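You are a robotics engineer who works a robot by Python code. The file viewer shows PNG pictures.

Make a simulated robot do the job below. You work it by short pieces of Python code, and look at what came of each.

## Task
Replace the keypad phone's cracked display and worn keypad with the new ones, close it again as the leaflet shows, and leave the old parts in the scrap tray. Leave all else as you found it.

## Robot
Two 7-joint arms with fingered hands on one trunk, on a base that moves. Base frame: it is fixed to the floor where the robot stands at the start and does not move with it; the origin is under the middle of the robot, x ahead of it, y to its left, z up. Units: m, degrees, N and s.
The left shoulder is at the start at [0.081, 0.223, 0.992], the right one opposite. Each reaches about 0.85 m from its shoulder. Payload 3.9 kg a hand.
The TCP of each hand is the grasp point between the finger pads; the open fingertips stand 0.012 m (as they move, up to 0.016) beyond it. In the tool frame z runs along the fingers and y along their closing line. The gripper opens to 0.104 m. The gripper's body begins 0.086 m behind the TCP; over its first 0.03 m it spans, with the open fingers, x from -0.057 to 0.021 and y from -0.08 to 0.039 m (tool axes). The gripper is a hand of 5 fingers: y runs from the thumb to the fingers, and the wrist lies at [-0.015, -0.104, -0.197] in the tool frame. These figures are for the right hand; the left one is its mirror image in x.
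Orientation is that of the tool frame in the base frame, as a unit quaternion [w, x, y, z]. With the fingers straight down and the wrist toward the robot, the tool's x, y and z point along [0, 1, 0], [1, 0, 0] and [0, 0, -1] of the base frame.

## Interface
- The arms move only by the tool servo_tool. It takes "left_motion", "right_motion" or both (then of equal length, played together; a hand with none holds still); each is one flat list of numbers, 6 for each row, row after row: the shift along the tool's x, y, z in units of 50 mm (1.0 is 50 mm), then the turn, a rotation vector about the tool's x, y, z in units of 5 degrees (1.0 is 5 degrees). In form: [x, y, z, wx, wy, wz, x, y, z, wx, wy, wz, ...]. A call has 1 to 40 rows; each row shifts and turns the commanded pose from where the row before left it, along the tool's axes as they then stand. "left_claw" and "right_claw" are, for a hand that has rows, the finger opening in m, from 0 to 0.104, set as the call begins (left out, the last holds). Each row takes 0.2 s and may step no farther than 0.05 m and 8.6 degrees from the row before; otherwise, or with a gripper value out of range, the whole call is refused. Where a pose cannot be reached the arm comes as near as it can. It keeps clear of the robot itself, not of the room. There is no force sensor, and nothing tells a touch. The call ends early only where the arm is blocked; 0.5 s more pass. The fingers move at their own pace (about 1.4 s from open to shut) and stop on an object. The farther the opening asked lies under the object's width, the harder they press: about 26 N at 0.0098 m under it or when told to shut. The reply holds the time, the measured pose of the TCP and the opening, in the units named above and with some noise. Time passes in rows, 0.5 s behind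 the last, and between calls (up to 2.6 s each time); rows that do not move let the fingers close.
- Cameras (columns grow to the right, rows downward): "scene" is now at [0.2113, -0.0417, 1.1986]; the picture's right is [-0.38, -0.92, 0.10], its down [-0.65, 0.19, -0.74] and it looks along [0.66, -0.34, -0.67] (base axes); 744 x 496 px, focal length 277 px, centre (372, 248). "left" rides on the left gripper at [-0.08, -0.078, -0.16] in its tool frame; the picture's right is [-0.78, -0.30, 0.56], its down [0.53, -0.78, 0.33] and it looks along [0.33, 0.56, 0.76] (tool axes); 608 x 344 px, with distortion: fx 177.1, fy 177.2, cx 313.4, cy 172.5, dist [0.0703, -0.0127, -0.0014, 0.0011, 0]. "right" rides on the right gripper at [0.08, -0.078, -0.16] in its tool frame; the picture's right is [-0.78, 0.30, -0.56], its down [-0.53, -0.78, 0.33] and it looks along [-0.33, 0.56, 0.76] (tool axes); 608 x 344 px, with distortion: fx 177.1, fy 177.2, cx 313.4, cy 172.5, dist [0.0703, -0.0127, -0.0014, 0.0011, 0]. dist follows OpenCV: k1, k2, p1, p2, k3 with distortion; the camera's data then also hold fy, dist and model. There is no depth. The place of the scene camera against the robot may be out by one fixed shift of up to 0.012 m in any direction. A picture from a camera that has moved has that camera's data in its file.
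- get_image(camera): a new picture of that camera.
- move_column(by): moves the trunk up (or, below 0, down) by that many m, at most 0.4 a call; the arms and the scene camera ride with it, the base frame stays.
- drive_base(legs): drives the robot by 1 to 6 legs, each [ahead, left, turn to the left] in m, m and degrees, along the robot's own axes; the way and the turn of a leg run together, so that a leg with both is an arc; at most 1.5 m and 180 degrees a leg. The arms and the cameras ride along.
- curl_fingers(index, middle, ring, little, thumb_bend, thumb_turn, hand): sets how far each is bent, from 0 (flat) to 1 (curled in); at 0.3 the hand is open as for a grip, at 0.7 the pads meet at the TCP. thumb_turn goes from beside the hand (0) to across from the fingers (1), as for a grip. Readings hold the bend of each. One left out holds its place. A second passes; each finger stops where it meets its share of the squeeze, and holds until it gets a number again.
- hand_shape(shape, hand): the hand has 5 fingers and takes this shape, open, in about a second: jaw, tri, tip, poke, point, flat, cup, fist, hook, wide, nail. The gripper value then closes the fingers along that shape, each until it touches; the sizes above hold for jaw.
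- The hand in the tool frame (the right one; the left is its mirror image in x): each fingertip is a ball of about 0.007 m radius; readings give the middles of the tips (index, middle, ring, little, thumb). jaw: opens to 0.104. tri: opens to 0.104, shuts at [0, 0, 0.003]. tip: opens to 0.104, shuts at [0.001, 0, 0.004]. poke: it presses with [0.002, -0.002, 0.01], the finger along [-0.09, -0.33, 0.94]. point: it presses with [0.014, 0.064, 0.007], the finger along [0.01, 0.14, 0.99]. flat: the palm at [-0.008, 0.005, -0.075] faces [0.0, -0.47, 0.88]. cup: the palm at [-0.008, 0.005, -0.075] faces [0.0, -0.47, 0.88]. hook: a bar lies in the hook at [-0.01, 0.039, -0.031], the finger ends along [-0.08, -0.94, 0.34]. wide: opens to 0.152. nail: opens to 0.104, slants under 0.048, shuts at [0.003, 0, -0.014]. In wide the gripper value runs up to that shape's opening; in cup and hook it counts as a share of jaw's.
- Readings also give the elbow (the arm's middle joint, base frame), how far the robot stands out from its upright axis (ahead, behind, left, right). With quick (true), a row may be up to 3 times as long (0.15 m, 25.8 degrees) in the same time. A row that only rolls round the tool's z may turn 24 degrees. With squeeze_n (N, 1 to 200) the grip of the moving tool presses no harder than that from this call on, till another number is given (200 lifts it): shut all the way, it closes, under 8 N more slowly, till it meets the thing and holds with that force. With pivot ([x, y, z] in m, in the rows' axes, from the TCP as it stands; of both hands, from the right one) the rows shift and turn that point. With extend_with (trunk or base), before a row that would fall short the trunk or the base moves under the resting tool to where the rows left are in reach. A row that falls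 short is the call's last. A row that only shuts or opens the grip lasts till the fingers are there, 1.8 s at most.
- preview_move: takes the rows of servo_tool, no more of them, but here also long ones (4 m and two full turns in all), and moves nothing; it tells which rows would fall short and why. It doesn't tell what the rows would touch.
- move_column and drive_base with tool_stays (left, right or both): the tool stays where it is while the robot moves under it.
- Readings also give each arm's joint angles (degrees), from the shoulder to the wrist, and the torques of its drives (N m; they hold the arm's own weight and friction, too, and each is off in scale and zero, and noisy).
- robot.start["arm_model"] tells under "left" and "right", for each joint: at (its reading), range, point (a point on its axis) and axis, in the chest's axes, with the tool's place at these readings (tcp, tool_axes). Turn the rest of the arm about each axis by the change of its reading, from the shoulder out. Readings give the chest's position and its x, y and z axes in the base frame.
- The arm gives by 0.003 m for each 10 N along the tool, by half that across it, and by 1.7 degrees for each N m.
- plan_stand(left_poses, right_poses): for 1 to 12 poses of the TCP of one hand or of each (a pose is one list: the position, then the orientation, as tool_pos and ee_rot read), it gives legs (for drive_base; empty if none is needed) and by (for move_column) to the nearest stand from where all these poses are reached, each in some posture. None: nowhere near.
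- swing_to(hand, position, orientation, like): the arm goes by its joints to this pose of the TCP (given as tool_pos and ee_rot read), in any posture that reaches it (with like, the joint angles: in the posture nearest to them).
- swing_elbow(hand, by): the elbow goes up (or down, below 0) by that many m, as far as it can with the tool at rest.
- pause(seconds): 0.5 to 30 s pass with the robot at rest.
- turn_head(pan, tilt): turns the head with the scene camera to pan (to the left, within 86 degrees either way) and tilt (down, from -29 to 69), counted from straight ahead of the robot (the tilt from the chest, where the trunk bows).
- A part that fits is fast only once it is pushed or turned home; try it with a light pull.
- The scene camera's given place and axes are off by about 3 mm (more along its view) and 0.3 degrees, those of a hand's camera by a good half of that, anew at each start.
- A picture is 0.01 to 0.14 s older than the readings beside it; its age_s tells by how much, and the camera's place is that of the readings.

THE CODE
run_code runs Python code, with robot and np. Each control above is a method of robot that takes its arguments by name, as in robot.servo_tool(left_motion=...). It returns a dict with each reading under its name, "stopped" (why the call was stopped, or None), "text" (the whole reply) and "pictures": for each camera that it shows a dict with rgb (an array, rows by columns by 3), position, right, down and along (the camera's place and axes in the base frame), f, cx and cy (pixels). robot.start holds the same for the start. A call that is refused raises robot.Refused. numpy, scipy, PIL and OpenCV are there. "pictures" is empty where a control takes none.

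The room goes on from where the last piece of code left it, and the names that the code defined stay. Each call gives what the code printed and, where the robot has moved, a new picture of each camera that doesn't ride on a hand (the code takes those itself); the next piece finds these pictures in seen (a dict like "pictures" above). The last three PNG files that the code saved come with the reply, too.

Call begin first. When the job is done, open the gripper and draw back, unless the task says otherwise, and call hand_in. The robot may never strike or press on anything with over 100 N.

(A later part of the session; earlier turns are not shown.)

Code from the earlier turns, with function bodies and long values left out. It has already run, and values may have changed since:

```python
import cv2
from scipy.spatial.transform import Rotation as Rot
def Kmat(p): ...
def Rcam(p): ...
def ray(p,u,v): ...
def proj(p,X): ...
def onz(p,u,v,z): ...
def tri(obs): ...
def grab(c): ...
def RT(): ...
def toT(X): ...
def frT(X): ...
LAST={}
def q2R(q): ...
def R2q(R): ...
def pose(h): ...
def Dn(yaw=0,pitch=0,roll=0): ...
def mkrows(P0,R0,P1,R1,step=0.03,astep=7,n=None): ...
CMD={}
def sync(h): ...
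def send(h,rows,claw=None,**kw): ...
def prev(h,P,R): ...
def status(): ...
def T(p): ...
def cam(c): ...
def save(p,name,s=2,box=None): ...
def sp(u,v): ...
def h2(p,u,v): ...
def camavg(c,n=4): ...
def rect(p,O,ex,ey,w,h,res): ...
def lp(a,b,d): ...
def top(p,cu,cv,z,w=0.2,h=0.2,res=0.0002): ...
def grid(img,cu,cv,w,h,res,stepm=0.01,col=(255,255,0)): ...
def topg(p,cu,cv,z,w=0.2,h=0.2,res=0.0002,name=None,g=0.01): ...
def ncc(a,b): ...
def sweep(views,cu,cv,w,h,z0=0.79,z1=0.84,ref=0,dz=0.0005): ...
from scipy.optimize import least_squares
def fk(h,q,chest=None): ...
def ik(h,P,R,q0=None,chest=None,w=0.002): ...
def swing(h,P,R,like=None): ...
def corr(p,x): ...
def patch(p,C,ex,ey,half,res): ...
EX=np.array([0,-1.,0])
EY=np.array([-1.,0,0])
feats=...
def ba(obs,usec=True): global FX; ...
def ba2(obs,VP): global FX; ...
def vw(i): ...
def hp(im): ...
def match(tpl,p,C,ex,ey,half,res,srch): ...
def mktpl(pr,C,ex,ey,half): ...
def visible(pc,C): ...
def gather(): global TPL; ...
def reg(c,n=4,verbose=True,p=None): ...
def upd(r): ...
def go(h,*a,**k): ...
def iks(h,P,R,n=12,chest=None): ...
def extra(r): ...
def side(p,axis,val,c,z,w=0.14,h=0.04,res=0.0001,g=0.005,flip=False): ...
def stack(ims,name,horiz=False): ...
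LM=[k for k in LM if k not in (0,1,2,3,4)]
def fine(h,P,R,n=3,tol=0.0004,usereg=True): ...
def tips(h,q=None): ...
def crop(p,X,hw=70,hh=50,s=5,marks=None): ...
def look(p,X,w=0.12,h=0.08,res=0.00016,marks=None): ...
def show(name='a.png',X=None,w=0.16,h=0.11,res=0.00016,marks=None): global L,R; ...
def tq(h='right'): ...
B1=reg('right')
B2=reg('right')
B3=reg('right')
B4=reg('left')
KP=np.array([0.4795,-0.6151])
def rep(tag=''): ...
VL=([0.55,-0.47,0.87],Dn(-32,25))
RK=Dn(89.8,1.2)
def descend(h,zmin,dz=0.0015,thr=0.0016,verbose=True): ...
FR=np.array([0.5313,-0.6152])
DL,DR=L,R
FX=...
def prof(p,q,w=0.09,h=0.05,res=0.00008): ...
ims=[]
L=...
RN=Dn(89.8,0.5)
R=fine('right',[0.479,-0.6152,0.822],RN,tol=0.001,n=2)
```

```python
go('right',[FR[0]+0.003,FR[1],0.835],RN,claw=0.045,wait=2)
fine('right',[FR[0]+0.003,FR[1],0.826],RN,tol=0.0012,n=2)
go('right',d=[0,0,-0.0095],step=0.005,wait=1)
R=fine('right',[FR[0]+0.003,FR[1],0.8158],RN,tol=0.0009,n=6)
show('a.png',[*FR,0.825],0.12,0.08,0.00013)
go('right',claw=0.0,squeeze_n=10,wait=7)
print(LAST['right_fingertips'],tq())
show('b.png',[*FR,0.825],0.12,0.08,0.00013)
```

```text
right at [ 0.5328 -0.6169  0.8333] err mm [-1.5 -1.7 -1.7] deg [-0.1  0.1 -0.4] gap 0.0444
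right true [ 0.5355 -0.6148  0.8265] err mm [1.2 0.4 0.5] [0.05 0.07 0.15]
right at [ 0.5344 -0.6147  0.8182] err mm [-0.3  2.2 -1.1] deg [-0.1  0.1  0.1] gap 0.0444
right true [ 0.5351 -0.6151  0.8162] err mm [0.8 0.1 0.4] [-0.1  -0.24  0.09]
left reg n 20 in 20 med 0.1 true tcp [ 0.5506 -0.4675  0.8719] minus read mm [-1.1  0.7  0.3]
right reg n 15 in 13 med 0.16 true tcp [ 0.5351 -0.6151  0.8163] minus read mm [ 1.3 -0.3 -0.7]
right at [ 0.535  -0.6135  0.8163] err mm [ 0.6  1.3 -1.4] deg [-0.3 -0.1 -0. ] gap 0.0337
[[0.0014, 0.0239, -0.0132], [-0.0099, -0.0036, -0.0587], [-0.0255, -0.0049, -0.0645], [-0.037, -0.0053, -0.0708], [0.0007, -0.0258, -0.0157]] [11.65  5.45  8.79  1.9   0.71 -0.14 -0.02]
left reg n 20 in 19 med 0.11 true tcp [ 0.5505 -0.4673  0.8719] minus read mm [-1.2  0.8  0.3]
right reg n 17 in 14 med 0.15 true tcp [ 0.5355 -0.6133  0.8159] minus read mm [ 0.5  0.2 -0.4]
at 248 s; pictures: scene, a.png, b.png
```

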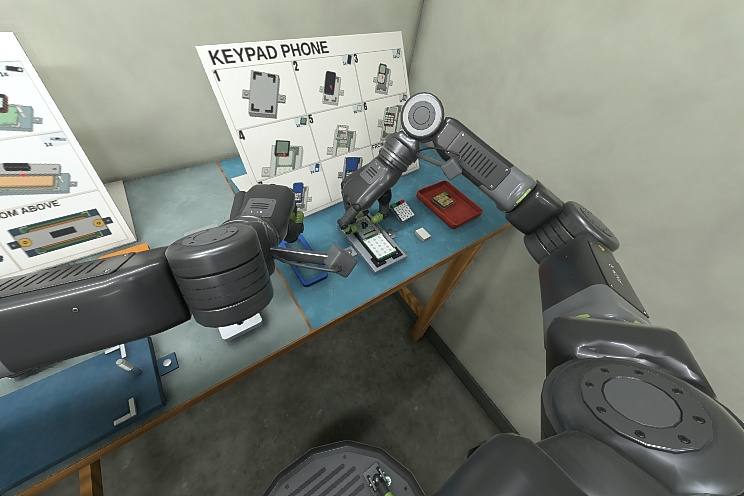

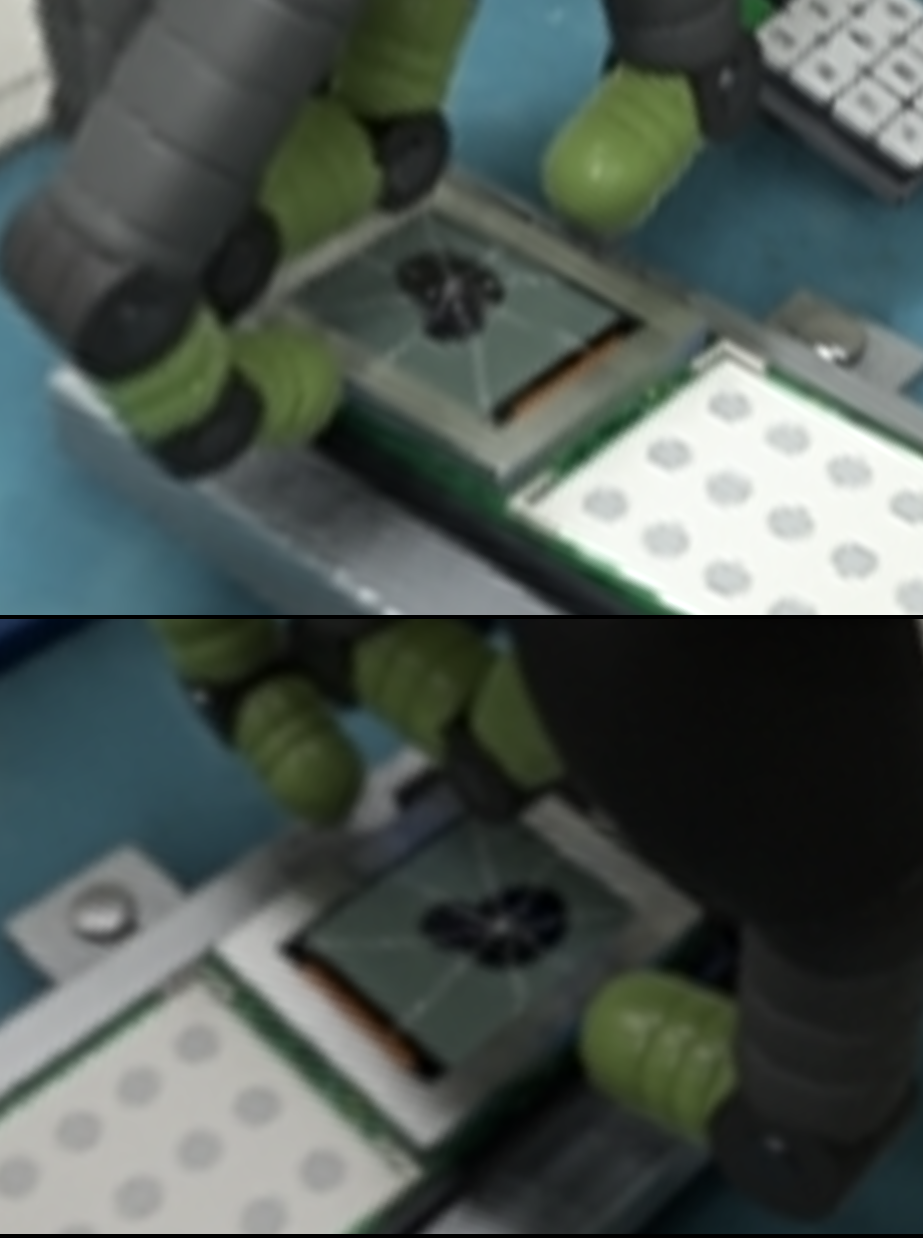

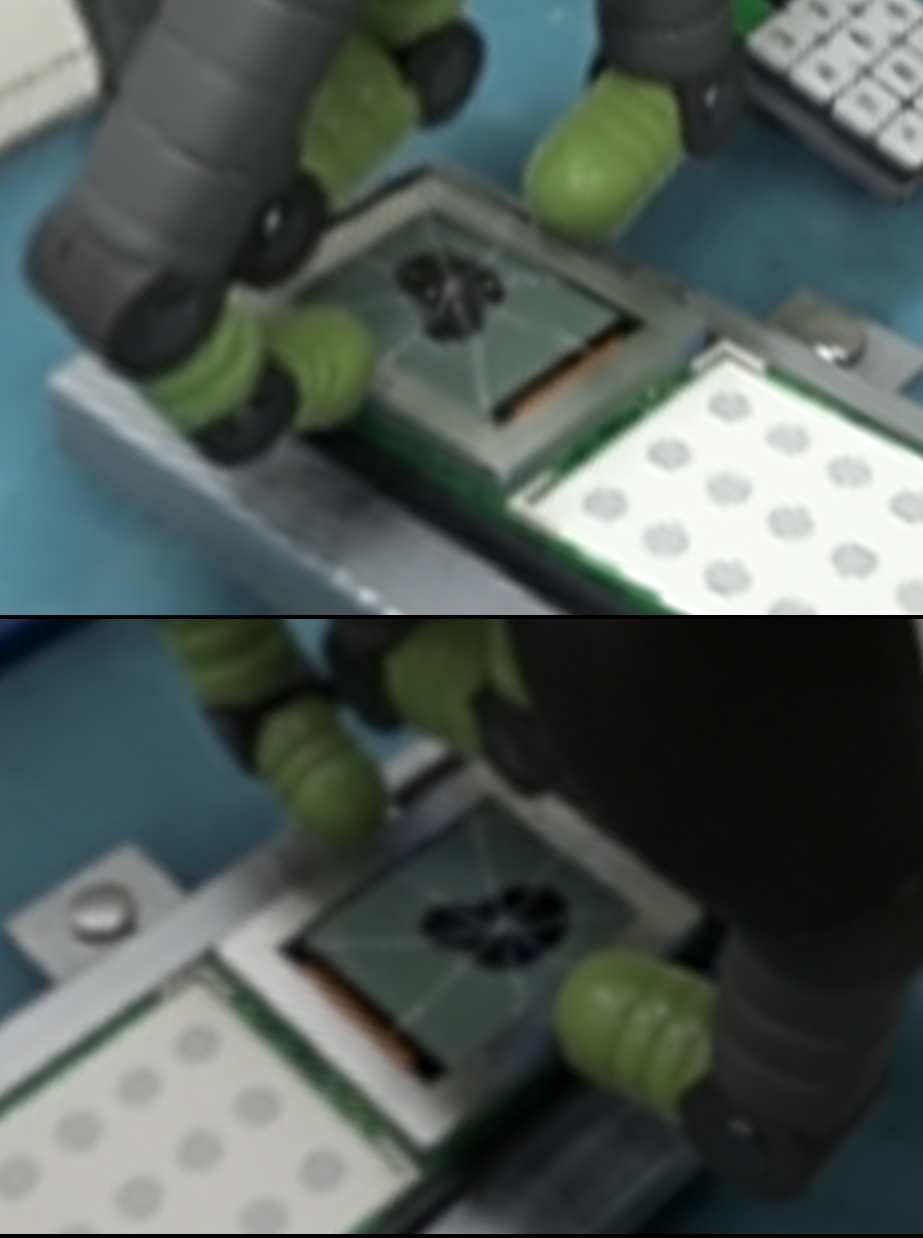

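```python
for i in range(4):
    go('right',d=[0,0,0.0015],wait=0); print(tq(),LAST['right_fingertips'][0],LAST['right_fingertips'][4])
    if LAST['right_finger_gap']<0.029: break
show('b.png',[*FR,0.825],0.12,0.08,0.00013)
```

```text
right at [ 0.535  -0.6134  0.8164] err mm [ 0.6  1.3 -2.8] deg [-0.4  0.2 -0. ] gap 0.0337
[12.8   5.61  9.13  2.52  1.19 -0.31  0.07] [0.0014, 0.0239, -0.0132] [0.0007, -0.0258, -0.0157]
right at [ 0.533  -0.6144  0.8209] err mm [-1.4  0.4  0.2] deg [-0.1  0.3 -0. ] gap 0.033
[12.82  5.51  9.87  2.29  0.96  0.4  -0.02] [0.0014, 0.0239, -0.0132] [0.0016, -0.026, -0.0145]
right at [ 0.5342 -0.6151  0.8228] err mm [-0.2 -0.3  0.6] deg [-0.1  0.1 -0. ] gap 0.033
[13.28  4.31  9.85  1.39  0.83  0.33  0.05] [0.0019, 0.0231, -0.0124] [0.0016, -0.026, -0.0145]
right at [ 0.5349 -0.6152  0.8231] err mm [ 0.4 -0.4 -0.6] deg [-0.1  0.1 -0. ] gap 0.033
[13.12  5.25  9.9   1.54  0.97  0.32  0.01] [0.0019, 0.0231, -0.0124] [0.0016, -0.026, -0.0145]
left reg n 20 in 20 med 0.11 true tcp [ 0.5505 -0.4674  0.8719] minus read mm [-1.2  0.7  0.3]
right reg n 16 in 14 med 0.12 true tcp [ 0.5342 -0.6152  0.8227] minus read mm [-0.6  0.  -0.4]
at 249 s; pictures: scene, b.png
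```

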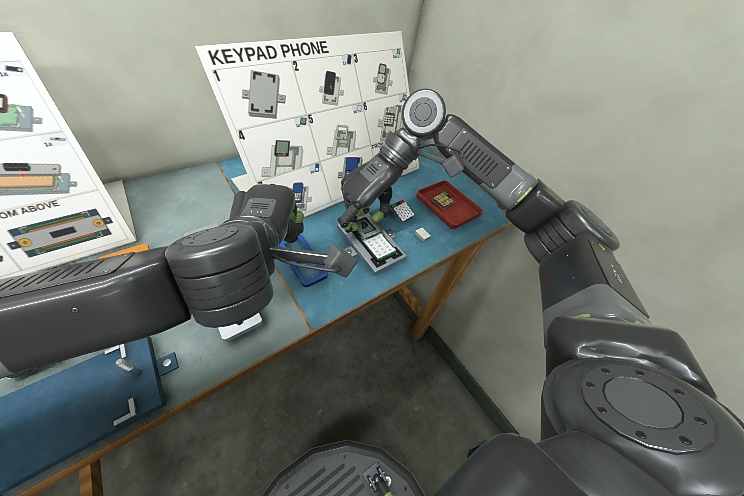

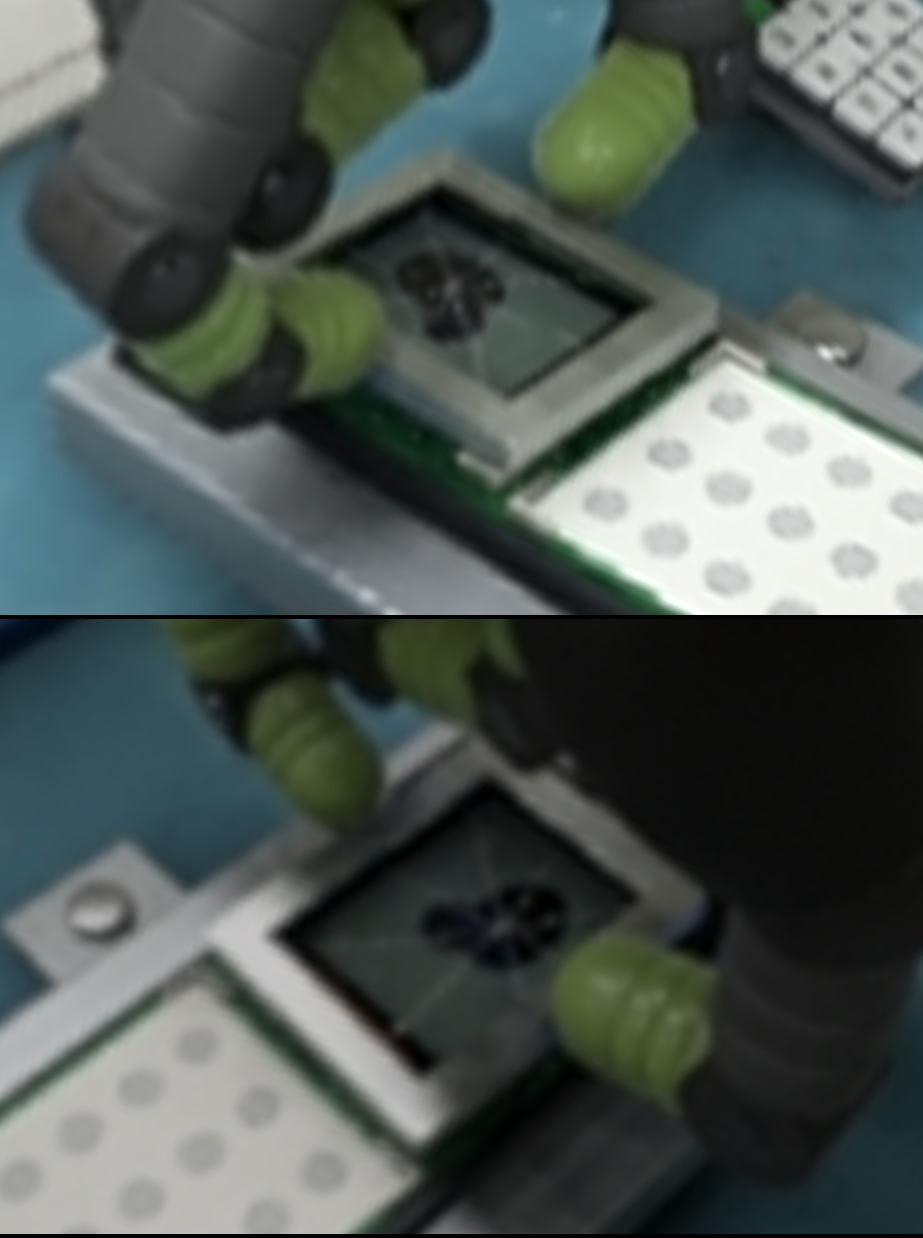

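```python
from scipy.ndimage import map_coordinates
def rectsegs(lu,lv,cu=0,cv=0,z=0,m=0.002):
    a,b=lu/2,lv/2
    return [([cu-a+m,cv+s*b,z],[cu+a-m,cv+s*b,z]) for s in(1,-1)]+[([cu+s*a,cv-b+m,z],[cu+s*a,cv+b-m,z]) for s in(1,-1)]
def samp(segs,ds=0.0015):
    P=[];Tn=[]
    for a,b in segs:
        a=np.array(a,float);b=np.array(b,float);n=max(2,int(np.linalg.norm(b-a)/ds))
        for t in np.linspace(0,1,n): P.append(a+(b-a)*t);Tn.append((b-a)/np.linalg.norm(b-a))
    return np.array(P),np.array(Tn)
def edgefit(ps,segs,C,Rp,sig=(0.003,0.05),iters=(3.0,2.0,1.5,1.2,1.0),gmin=6,verbose=True,fixz=False):
    M,Tn=samp(segs); C=np.array(C,float); C0,R0=C.copy(),Rp.copy()
    ims=[cv2.GaussianBlur(p['rgb'].astype(np.float32),(0,0),0.5) for p in ps]
    for rad in iters:
        data=[]
        for p,im in zip(ps,ims):
            X=C+M@Rp.T; uv=proj(p,X); t=proj(p,X+0.0005*Tn@Rp.T)-uv; t/=np.linalg.norm(t,axis=1,keepdims=True); nn=np.c_[-t[:,1],t[:,0]]
            s=np.arange(-rad-0.6,rad+0.61,0.1); pts=uv[:,None,:]+s[None,:,None]*nn[:,None,:]
            pr=np.stack([map_coordinates(im[...,c],[pts[...,1],pts[...,0]],order=3,mode='nearest') for c in range(3)],-1)
            g=np.linalg.norm(pr[:,10:]-pr[:,:-10],axis=2); sc=s[5:-5]
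            loc=np.zeros_like(g,bool); loc[:,1:-1]=(g[:,1:-1]>=g[:,:-2])&(g[:,1:-1]>g[:,2:])
            sco=np.where(loc,g*np.exp(-0.5*(sc/rad)**2),0); k=sco.argmax(1); gg=g[np.arange(len(k)),k]
            ok=(sco.max(1)>0)&(gg>gmin)&(uv[:,0]>3)&(uv[:,0]<im.shape[1]-4)&(uv[:,1]>3)&(uv[:,1]<im.shape[0]-4)
            data.append((p,ok,uv+sc[k][:,None]*nn,nn,np.clip(gg/40,0.3,1)))
        def f(x):
            Cn=C+x[:3];Rn=Rot.from_rotvec(x[3:]).as_matrix()@Rp; X=Cn+M@Rn.T; r=[]
            for p,ok,q,nn,w in data:
                e=((proj(p,X[ok])-q[ok])*nn[ok]).sum(1)/0.25; sc=max(1,rad*0.8)
                r.append(w[ok]*np.sign(e)*sc*np.sqrt(np.log1p((e/sc)**2)))
            s0=np.array([sig[0]]*3); s1=np.array([sig[1]]*3)
            if fixz: s0[2]=1e-5; s1[:2]=1e-4
            return np.r_[np.concatenate(r),(Cn-C0)/s0*2,Rot.from_matrix(Rn@R0.T).as_rotvec()/s1*2]
        x=least_squares(f,np.zeros(6),x_scale=[.001]*3+[.03]*3).x
        C=C+x[:3];Rp=Rot.from_rotvec(x[3:]).as_matrix()@Rp
    inl=[int((np.abs(((proj(p,(C+M@Rp.T)[ok])-q[ok])*nn[ok]).sum(1))<0.35).sum()) for p,ok,q,nn,w in data]
    if verbose: print('fit C',(C*1000).round(2),'rot(u,v,z) deg',np.degrees(Rot.from_matrix(Rp).as_rotvec()).round(2),'inliers',inl,'of',len(M))
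    return C,Rp
def ovl(ps,segs,C,Rp,name,w=0.1,h=0.07,res=0.00011,X=None,segs2=None):
    ims=[]
    for p in ps:
        Xc=np.array(C if X is None else X); im=look(p,Xc,w,h,res)
        d=Xc-p['position']; d/=np.linalg.norm(d); ex=np.cross(d,[0,0,1.]); ex/=np.linalg.norm(ex); ey=np.cross(d,ex); O=Xc-ex*w/2-ey*h/2
        for pts,col in [(C+samp(segs)[0]@Rp.T,(255,0,255))]+([(segs2,(0,255,255))] if segs2 is not None else []):
            for m in pts:
                r=m-p['position']; Y=p['position']+r*((Xc-p['position'])@d)/(r@d)-O
                cv2.circle(im,(int(round(Y@ex/res)),int(round(Y@ey/res))),1,col,-1)
        ims.append(im)
    stack(ims,name)
FRAME=rectsegs(0.051,0.0407)+rectsegs(0.0385,0.029)
I3=np.eye(3)
FT=edgefit([B1,B2,B3,B4],FRAME,[*FR,0.8245],I3)
edgefit([DL,DR],FRAME,[*FR,0.8245],I3)
ovl([B2,B4],FRAME,*FT,'a.png')
go('right',d=[0,0,0.02],step=0.005,wait=1)
L=reg('left');R=reg('right')
F1=edgefit([L,R],FRAME,R['tcp'][0]+[-0.003,-0.001,0.0075],I3)
ovl([L,R],FRAME,*F1,'b.png',0.12,0.09,0.00013)
```

```text
fit C [ 531.26 -615.24  824.59] rot(u,v,z) deg [0.62 0.78 0.03] inliers [153, 152, 149, 146] of 188
fit C [ 531.24 -615.19  824.8 ] rot(u,v,z) deg [ 0.71  0.68 -0.16] inliers [135, 128] of 188
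right at [ 0.5348 -0.6139  0.8417] err mm [ 0.4  0.9 -2. ] deg [-0.1  0.1 -0. ] gap 0.0332
left reg n 20 in 20 med 0.11 true tcp [ 0.5505 -0.4675  0.8721] minus read mm [-1.2  0.7  0.4]
right reg n 16 in 14 med 0.12 true tcp [ 0.5358 -0.6139  0.841 ] minus read mm [ 1.  -0.  -0.7]
fit C [ 530.57 -615.56  849.14] rot(u,v,z) deg [ 0.37 -1.34 -0.29] inliers [89, 110] of 188
at 251 s; pictures: scene, a.png, b.png
```

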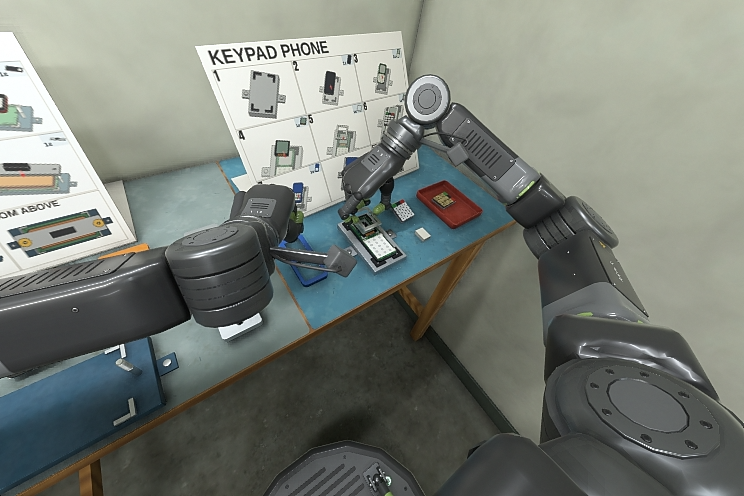

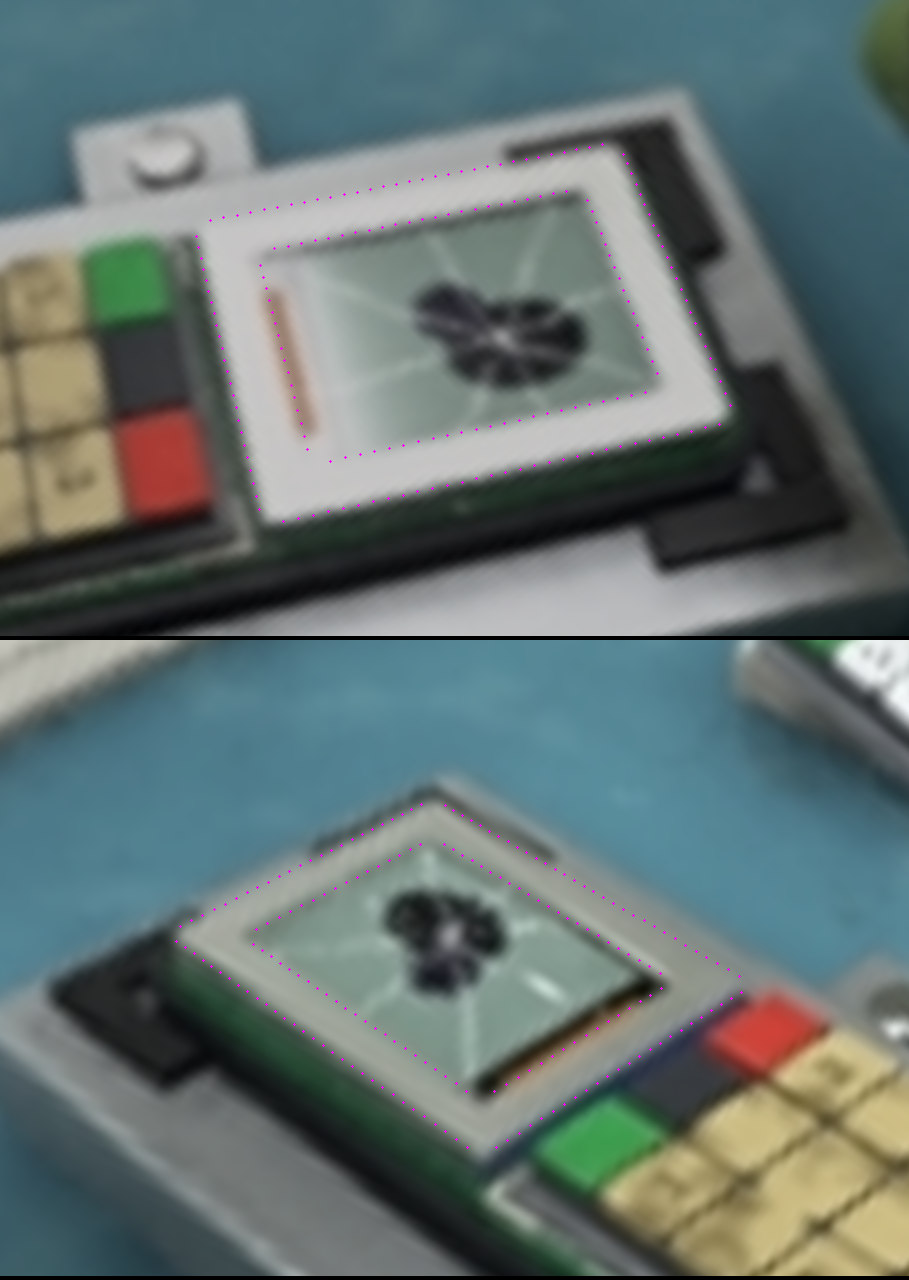

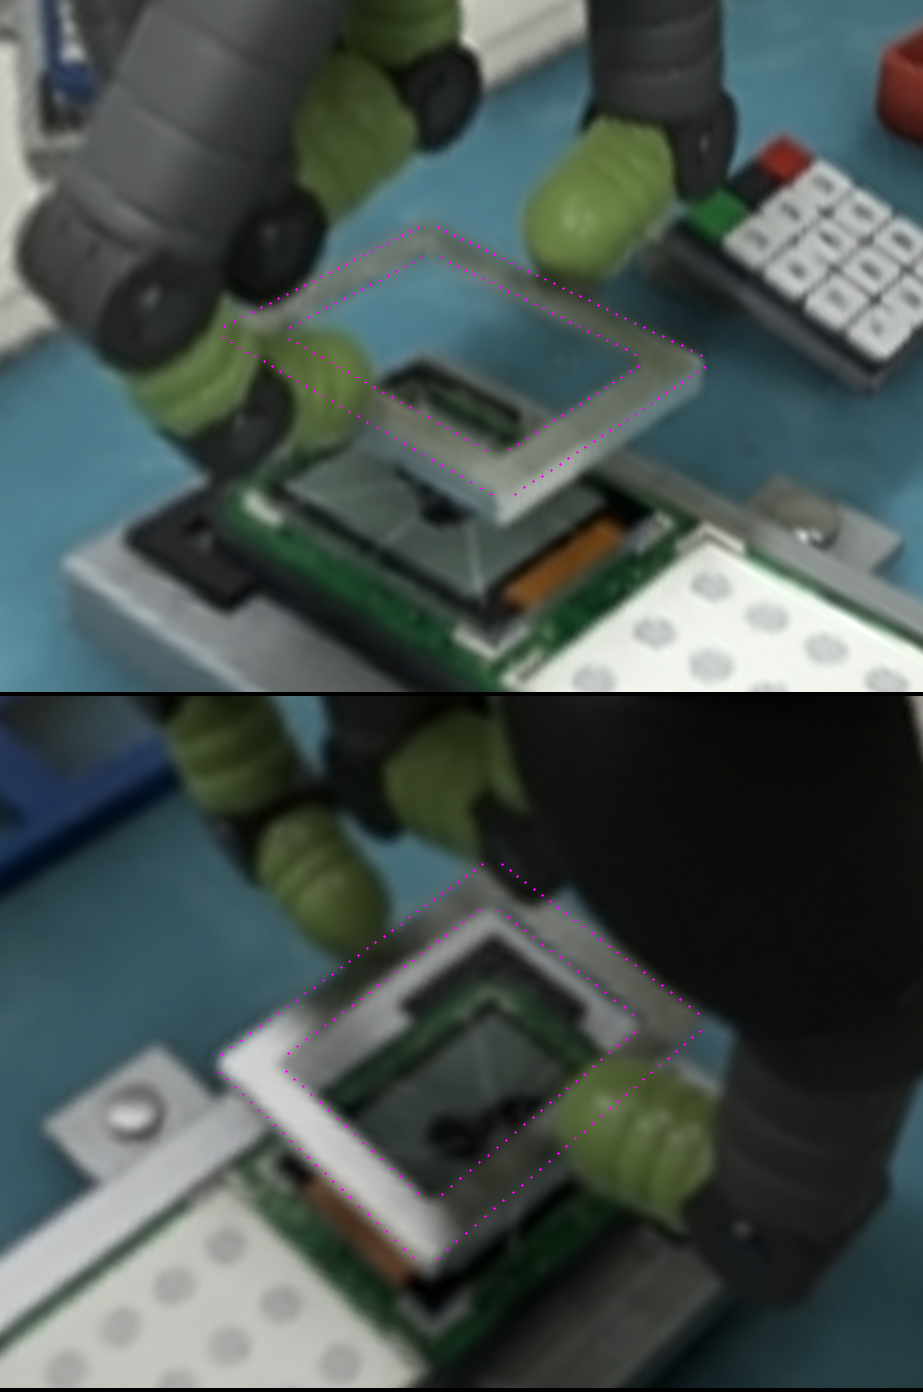

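```python
VL2=([0.51,-0.37,0.88],Dn(-35,25))
go('left',*VL2)
go('right',d=[0,0,0.01])
go('right',[0.4455,-0.508,0.845],step=0.02,wait=1)
go('right',[0.4455,-0.508,0.803],step=0.008,wait=1)
show('a.png',[0.443,-0.508,0.805],0.14,0.10,0.00016)
descend('right',0.792,dz=0.0012)
show('b.png',[0.443,-0.508,0.805],0.14,0.10,0.00016)
edgefit([L,R],FRAME,R['tcp'][0]+[-0.005,-0.0015,0.008],I3)
```

```text
left at [ 0.5125 -0.369   0.8807] err mm [2.5 1.  0.7] deg [-0.   0.   0.3] gap 0.0
right at [ 0.5345 -0.6159  0.8524] err mm [ 0.1 -1.1 -1.3] deg [-0.1  0.1 -0. ] gap 0.0332
right at [ 0.4455 -0.5076  0.8438] err mm [ 0.   0.4 -1.2] deg [-0.1  0.1 -0. ] gap 0.0332
right at [ 0.4462 -0.5085  0.8014] err mm [ 0.7 -0.5 -1.6] deg [-0.1  0.3 -0. ] gap 0.0332
left reg n 15 in 15 med 0.11 true tcp [ 0.5125 -0.3688  0.8814] minus read mm [-0.   0.4  0.7]
right reg n 3 in 3 med 0.08 true tcp [ 0.4469 -0.5085  0.8009] minus read mm [ 0.7  0.  -0.5]
cmd 0.8018 read 0.7995 [9.99 4.9  8.6  1.33 0.53 0.74 0.  ] 0.0332
cmd 0.8006 read 0.7989 [10.2   4.22  8.75  1.19  0.53  0.66  0.03] 0.0328
cmd 0.7994 read 0.7975 [10.08  5.24  8.48  1.13  0.53  0.62 -0.04] 0.0328
cmd 0.7982 read 0.7962 [10.02  5.14  8.25  1.01  0.47  0.46 -0.07] 0.0323
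cmd 0.7970 read 0.7959 [ 8.72  5.36  7.75  0.95  0.2   0.37 -0.1 ] 0.0331
cmd 0.7958 read 0.7966 [ 8.34  5.48  6.97  1.02  0.04 -0.06 -0.09] 0.0331
cmd 0.7946 read 0.7965 [ 8.39  4.48  6.47  0.79 -0.18 -0.02 -0.02] 0.0333
left reg n 16 in 16 med 0.1 true tcp [ 0.5125 -0.3684  0.8814] minus read mm [0.  0.5 0.8]
right reg n 2 in 2 med 0.0 true tcp [ 0.4459 -0.5081  0.7967] minus read mm [0.  0.2 0.2]
fit C [ 442.38 -508.55  802.91] rot(u,v,z) deg [-0.09  0.36 -1.43] inliers [96, 154] of 188
at 259 s; pictures: scene, a.png, b.png
```

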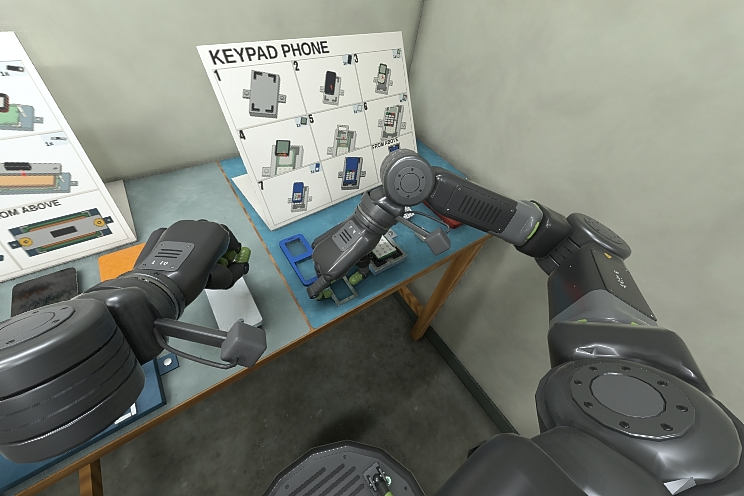

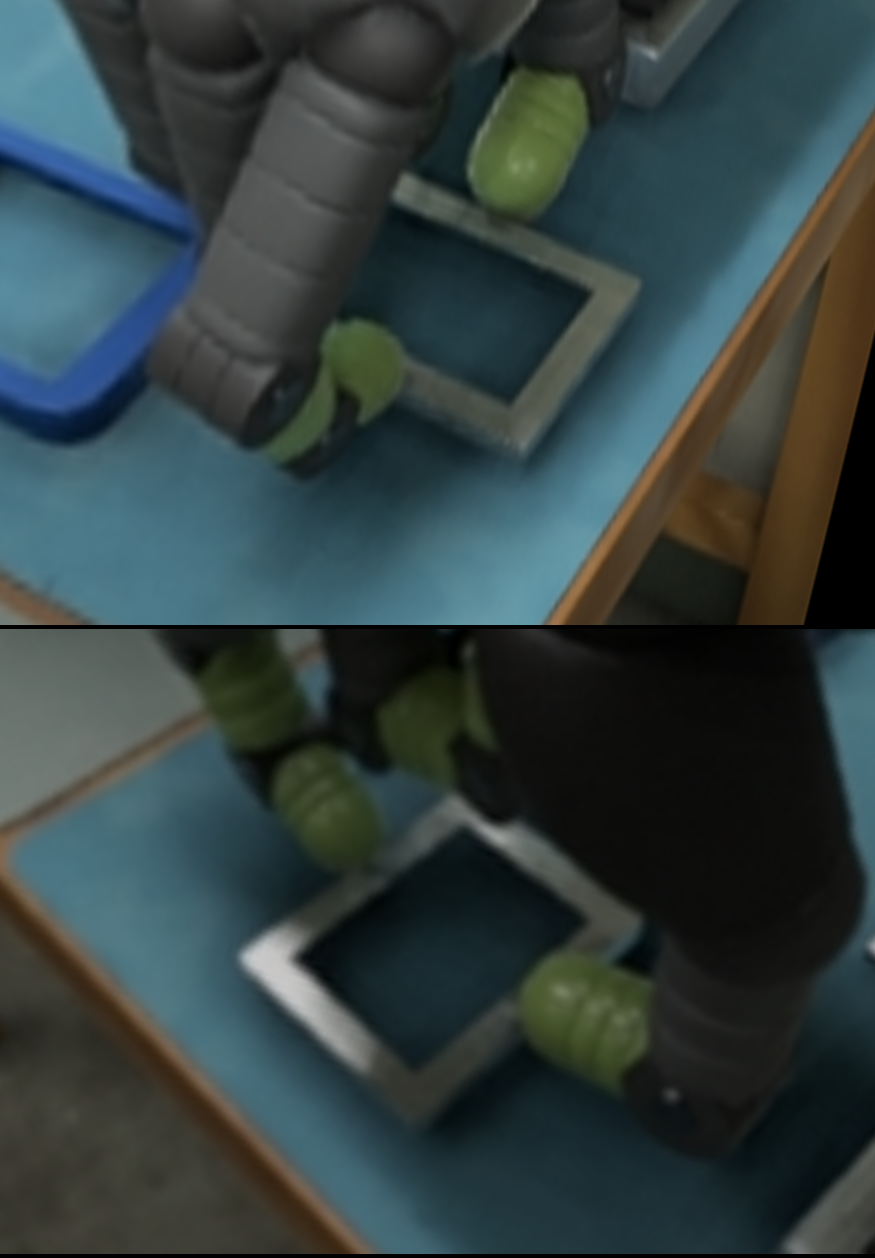

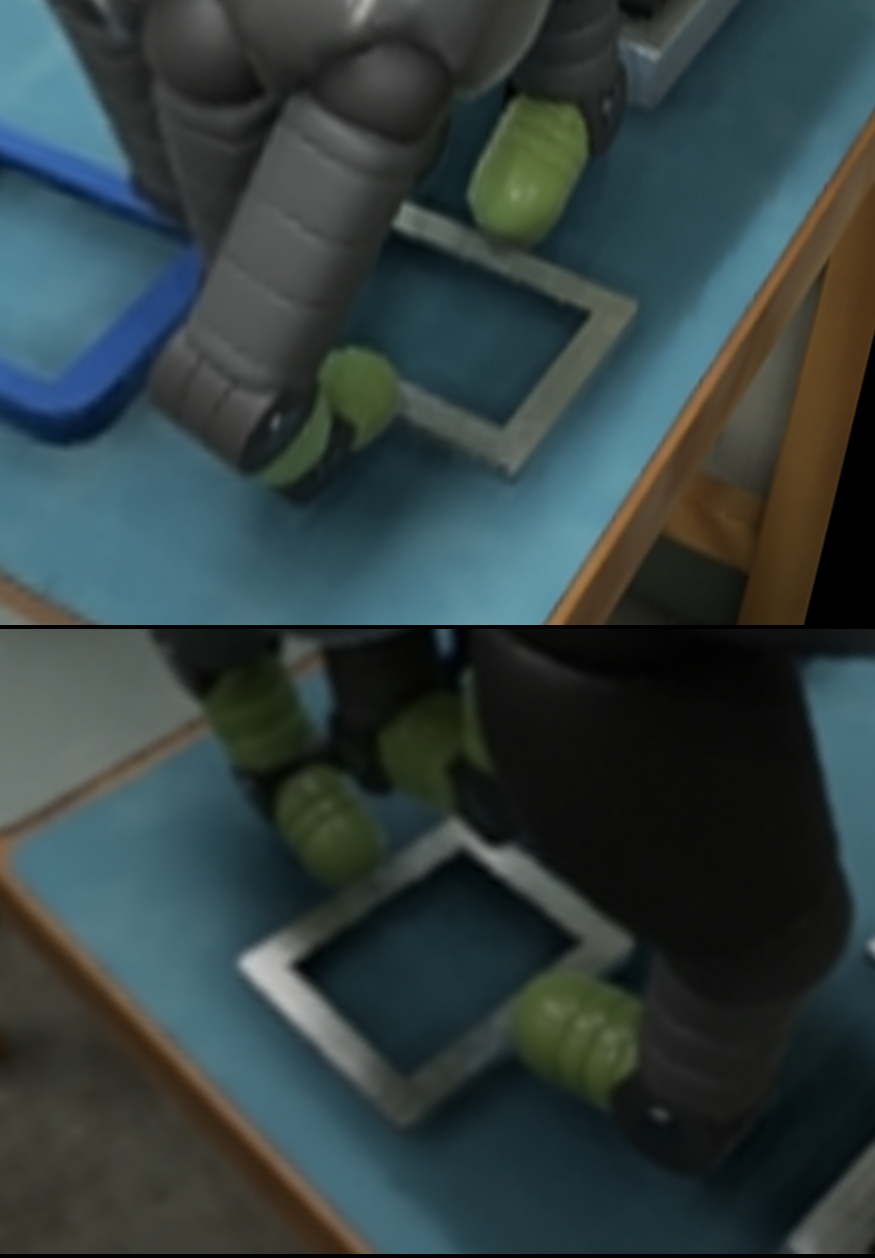

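```python
go('right',d=[0,0,0.002])
go('right',claw=0.043,wait=3)
go('right',d=[0,0,0.05],step=0.01)
go('right',[0.58,-0.60,0.855],Dn(90,15),claw=0.02,wait=3)
C1=reg('right')
go('right',[0.58,-0.72,0.855],Dn(35,10),wait=3)
C2=reg('right')
go('left',[0.57,-0.54,0.87],Dn(-45,30),wait=3)
C3=reg('left')
stack([topg(p,0.531,-0.615,0.8237,0.056,0.066,0.00011) for p in (C1,C2,C3)],'a.png',True)
stack([look(p,[0.531,-0.615,0.822],0.08,0.06,0.0001) for p in (C1,C3)],'b.png')
stack([topg(p,0.531,-0.615,0.8212,0.056,0.066,0.00011) for p in (C1,C2,C3)],'c.png',True)
```

```text
right at [ 0.4454 -0.5085  0.7965] err mm [-0.1 -0.5 -0.1] deg [ 0.1 -0.  -0.1] gap 0.0333
right at [ 0.4452 -0.5091  0.7952] err mm [-0.3 -1.1 -1.4] deg [ 0.1  0.1 -0.1] gap 0.0434
right at [ 0.4444 -0.5091  0.8448] err mm [-1.1 -1.1 -1.8] deg [ 0.1 -0.  -0.1] gap 0.0434
right at [ 0.5799 -0.5992  0.8527] err mm [-0.1  0.8 -2.3] deg [ 0.2 -0.1  0.1] gap 0.0206
right reg n 13 in 12 med 0.18 true tcp [ 0.5793 -0.5984  0.8535] minus read mm [-0.5  0.8  0.8]
right at [ 0.5796 -0.7191  0.8534] err mm [-0.4  0.9 -1.6] deg [-0.2 -0.  -0.2] gap 0.0198
right reg n 22 in 22 med 0.15 true tcp [ 0.5803 -0.7199  0.8537] minus read mm [ 0.8 -0.8  0.3]
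left at [ 0.5739 -0.5391  0.8702] err mm [3.9 0.9 0.2] deg [0.2 0.2 0.2] gap 0.0
left reg n 17 in 17 med 0.09 true tcp [ 0.5737 -0.538   0.8712] minus read mm [-0.1  1.1  1. ]
at 270 s; pictures: scene, a.png, b.png, c.png
```

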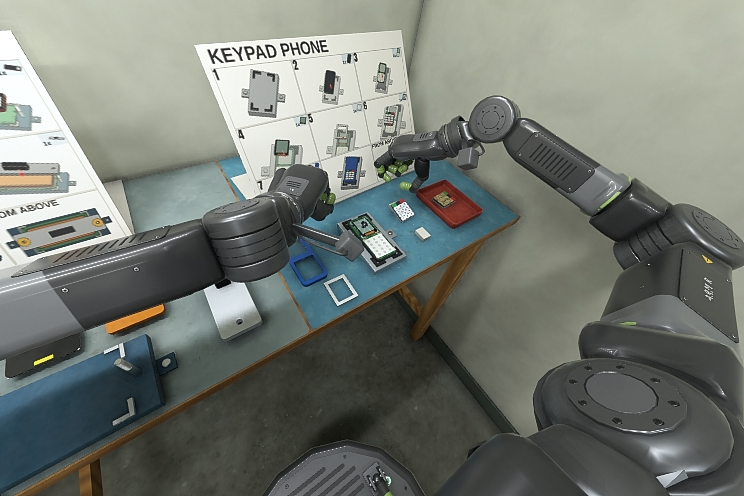

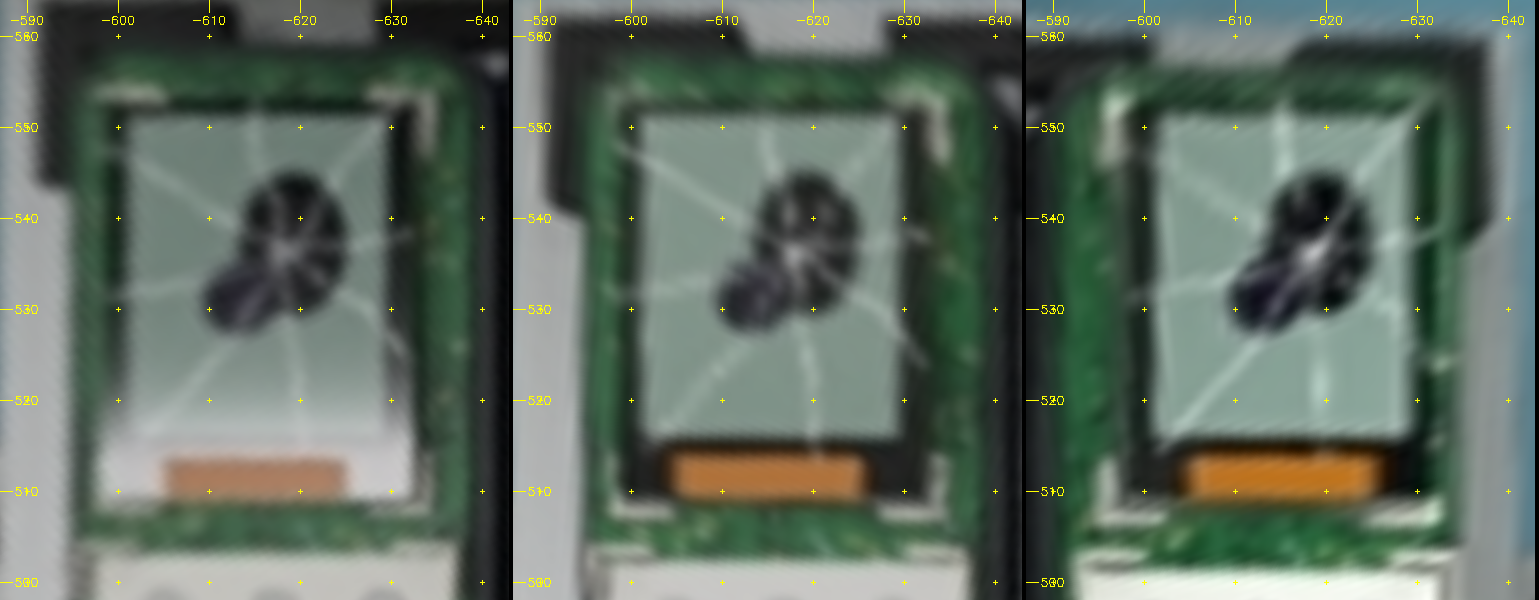

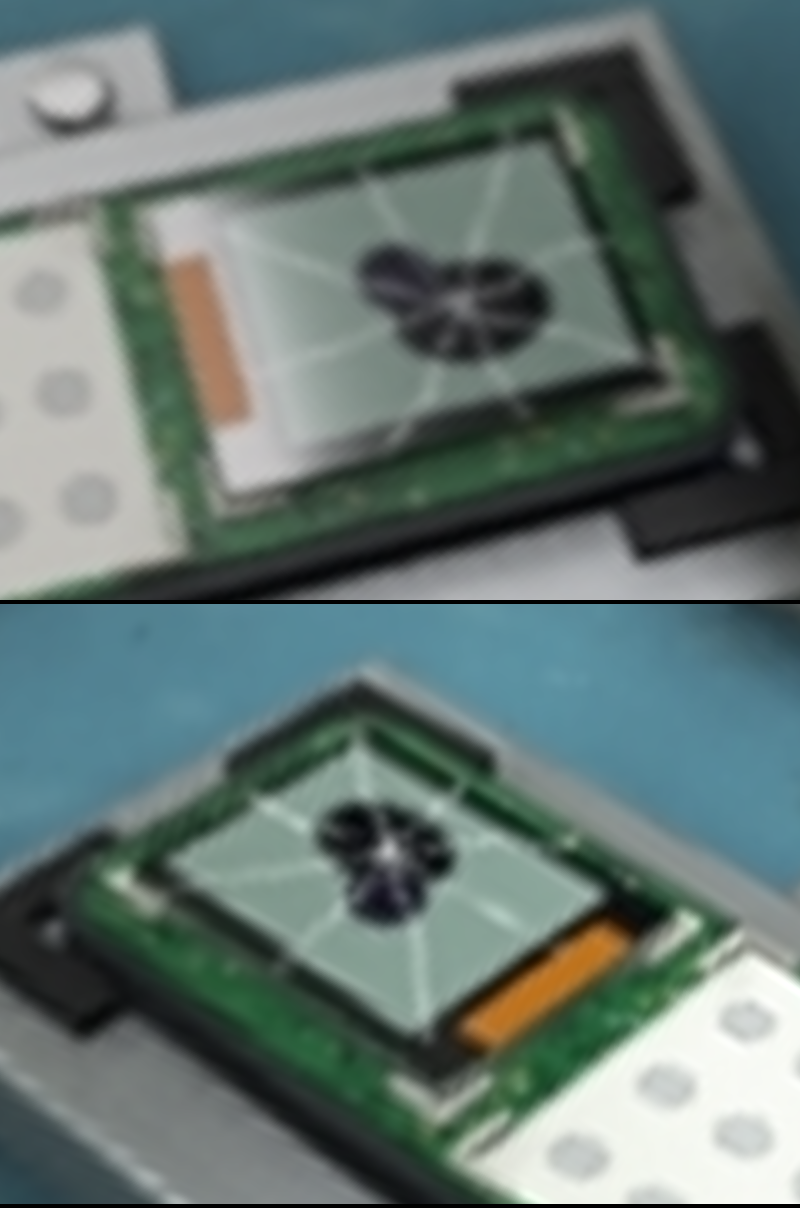

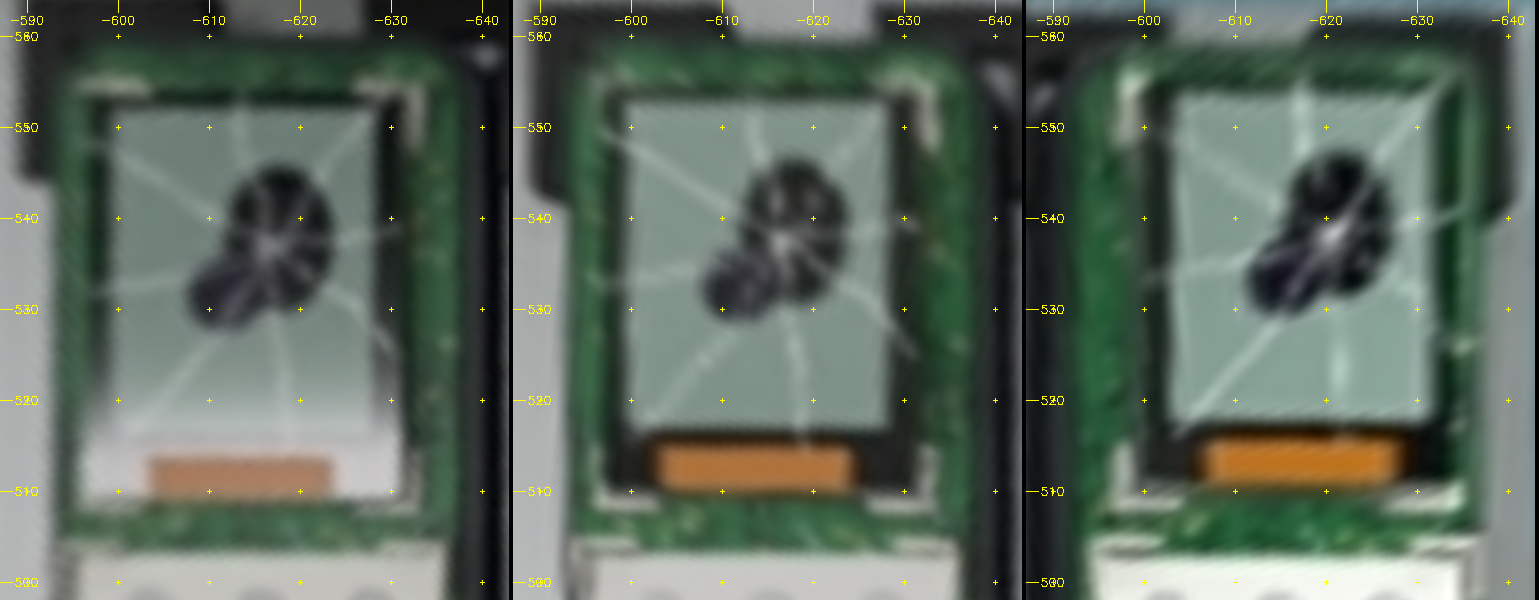

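```python
DISP=rectsegs(0.0356,0.0281,cu=0.0022)+rectsegs(0.0045,0.0202,cu=-0.01975,m=0.001)
DT=edgefit([C1,C2,C3],DISP,[*FR,0.8237],I3)
go('left',*VL)
go('right',[0.55,-0.66,0.86],Dn(70,0))
go('right',[FR[0]+0.003,FR[1],0.835],RN,claw=0.036,wait=2)
fine('right',[FR[0]+0.003,FR[1],0.824],RN,tol=0.0012,n=2)
go('right',d=[0,0,-0.007],step=0.004,wait=1)
R=fine('right',[FR[0]+0.003,FR[1],0.8165],RN,tol=0.001,n=4)
go('right',d=[0,0,-0.0025],wait=1); print(tq())
show('a.png',[*FR,0.825],0.12,0.08,0.00013)
```

```text
fit C [ 531.25 -615.25  823.79] rot(u,v,z) deg [ 0.42  0.31 -0.13] inliers [75, 100, 94] of 102
left at [ 0.5522 -0.4685  0.8716] err mm [2.2 1.5 1.6] deg [-0.2  0.1  0.3] gap 0.0
right at [ 0.549  -0.6598  0.8583] err mm [-1.   0.2 -1.7] deg [-0.1  0.1  0.2] gap 0.0198
right at [ 0.5332 -0.6163  0.8324] err mm [-1.1 -1.1 -2.6] deg [-0.1  0.1 -0.1] gap 0.0354
right true [ 0.537  -0.6149  0.8248] err mm [2.7 0.3 0.8] [ 0.27 -0.11  0.11]
right at [ 0.5356 -0.6151  0.8186] err mm [ 0.2  0.1 -0.6] deg [ 0.2 -0.  -0.1] gap 0.0354
right true [ 0.5317 -0.6157  0.8176] err mm [-2.6 -0.5  1.1] [-0.16  0.09  0.02]
right at [ 0.5322 -0.6161  0.8152] err mm [ 0.  -1.  -0.6] deg [-0.1  0.3 -0. ] gap 0.0358
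[12.13  5.65  9.18  1.36  0.67  0.35 -0.02]
left reg n 18 in 18 med 0.11 true tcp [ 0.5516 -0.4692  0.8732] minus read mm [ 0.1 -0.1  1.6]
right reg n 14 in 12 med 0.17 true tcp [ 0.5327 -0.6152  0.8151] minus read mm [ 0.5  0.9 -0.1]
at 279 s; pictures: scene, a.png
```

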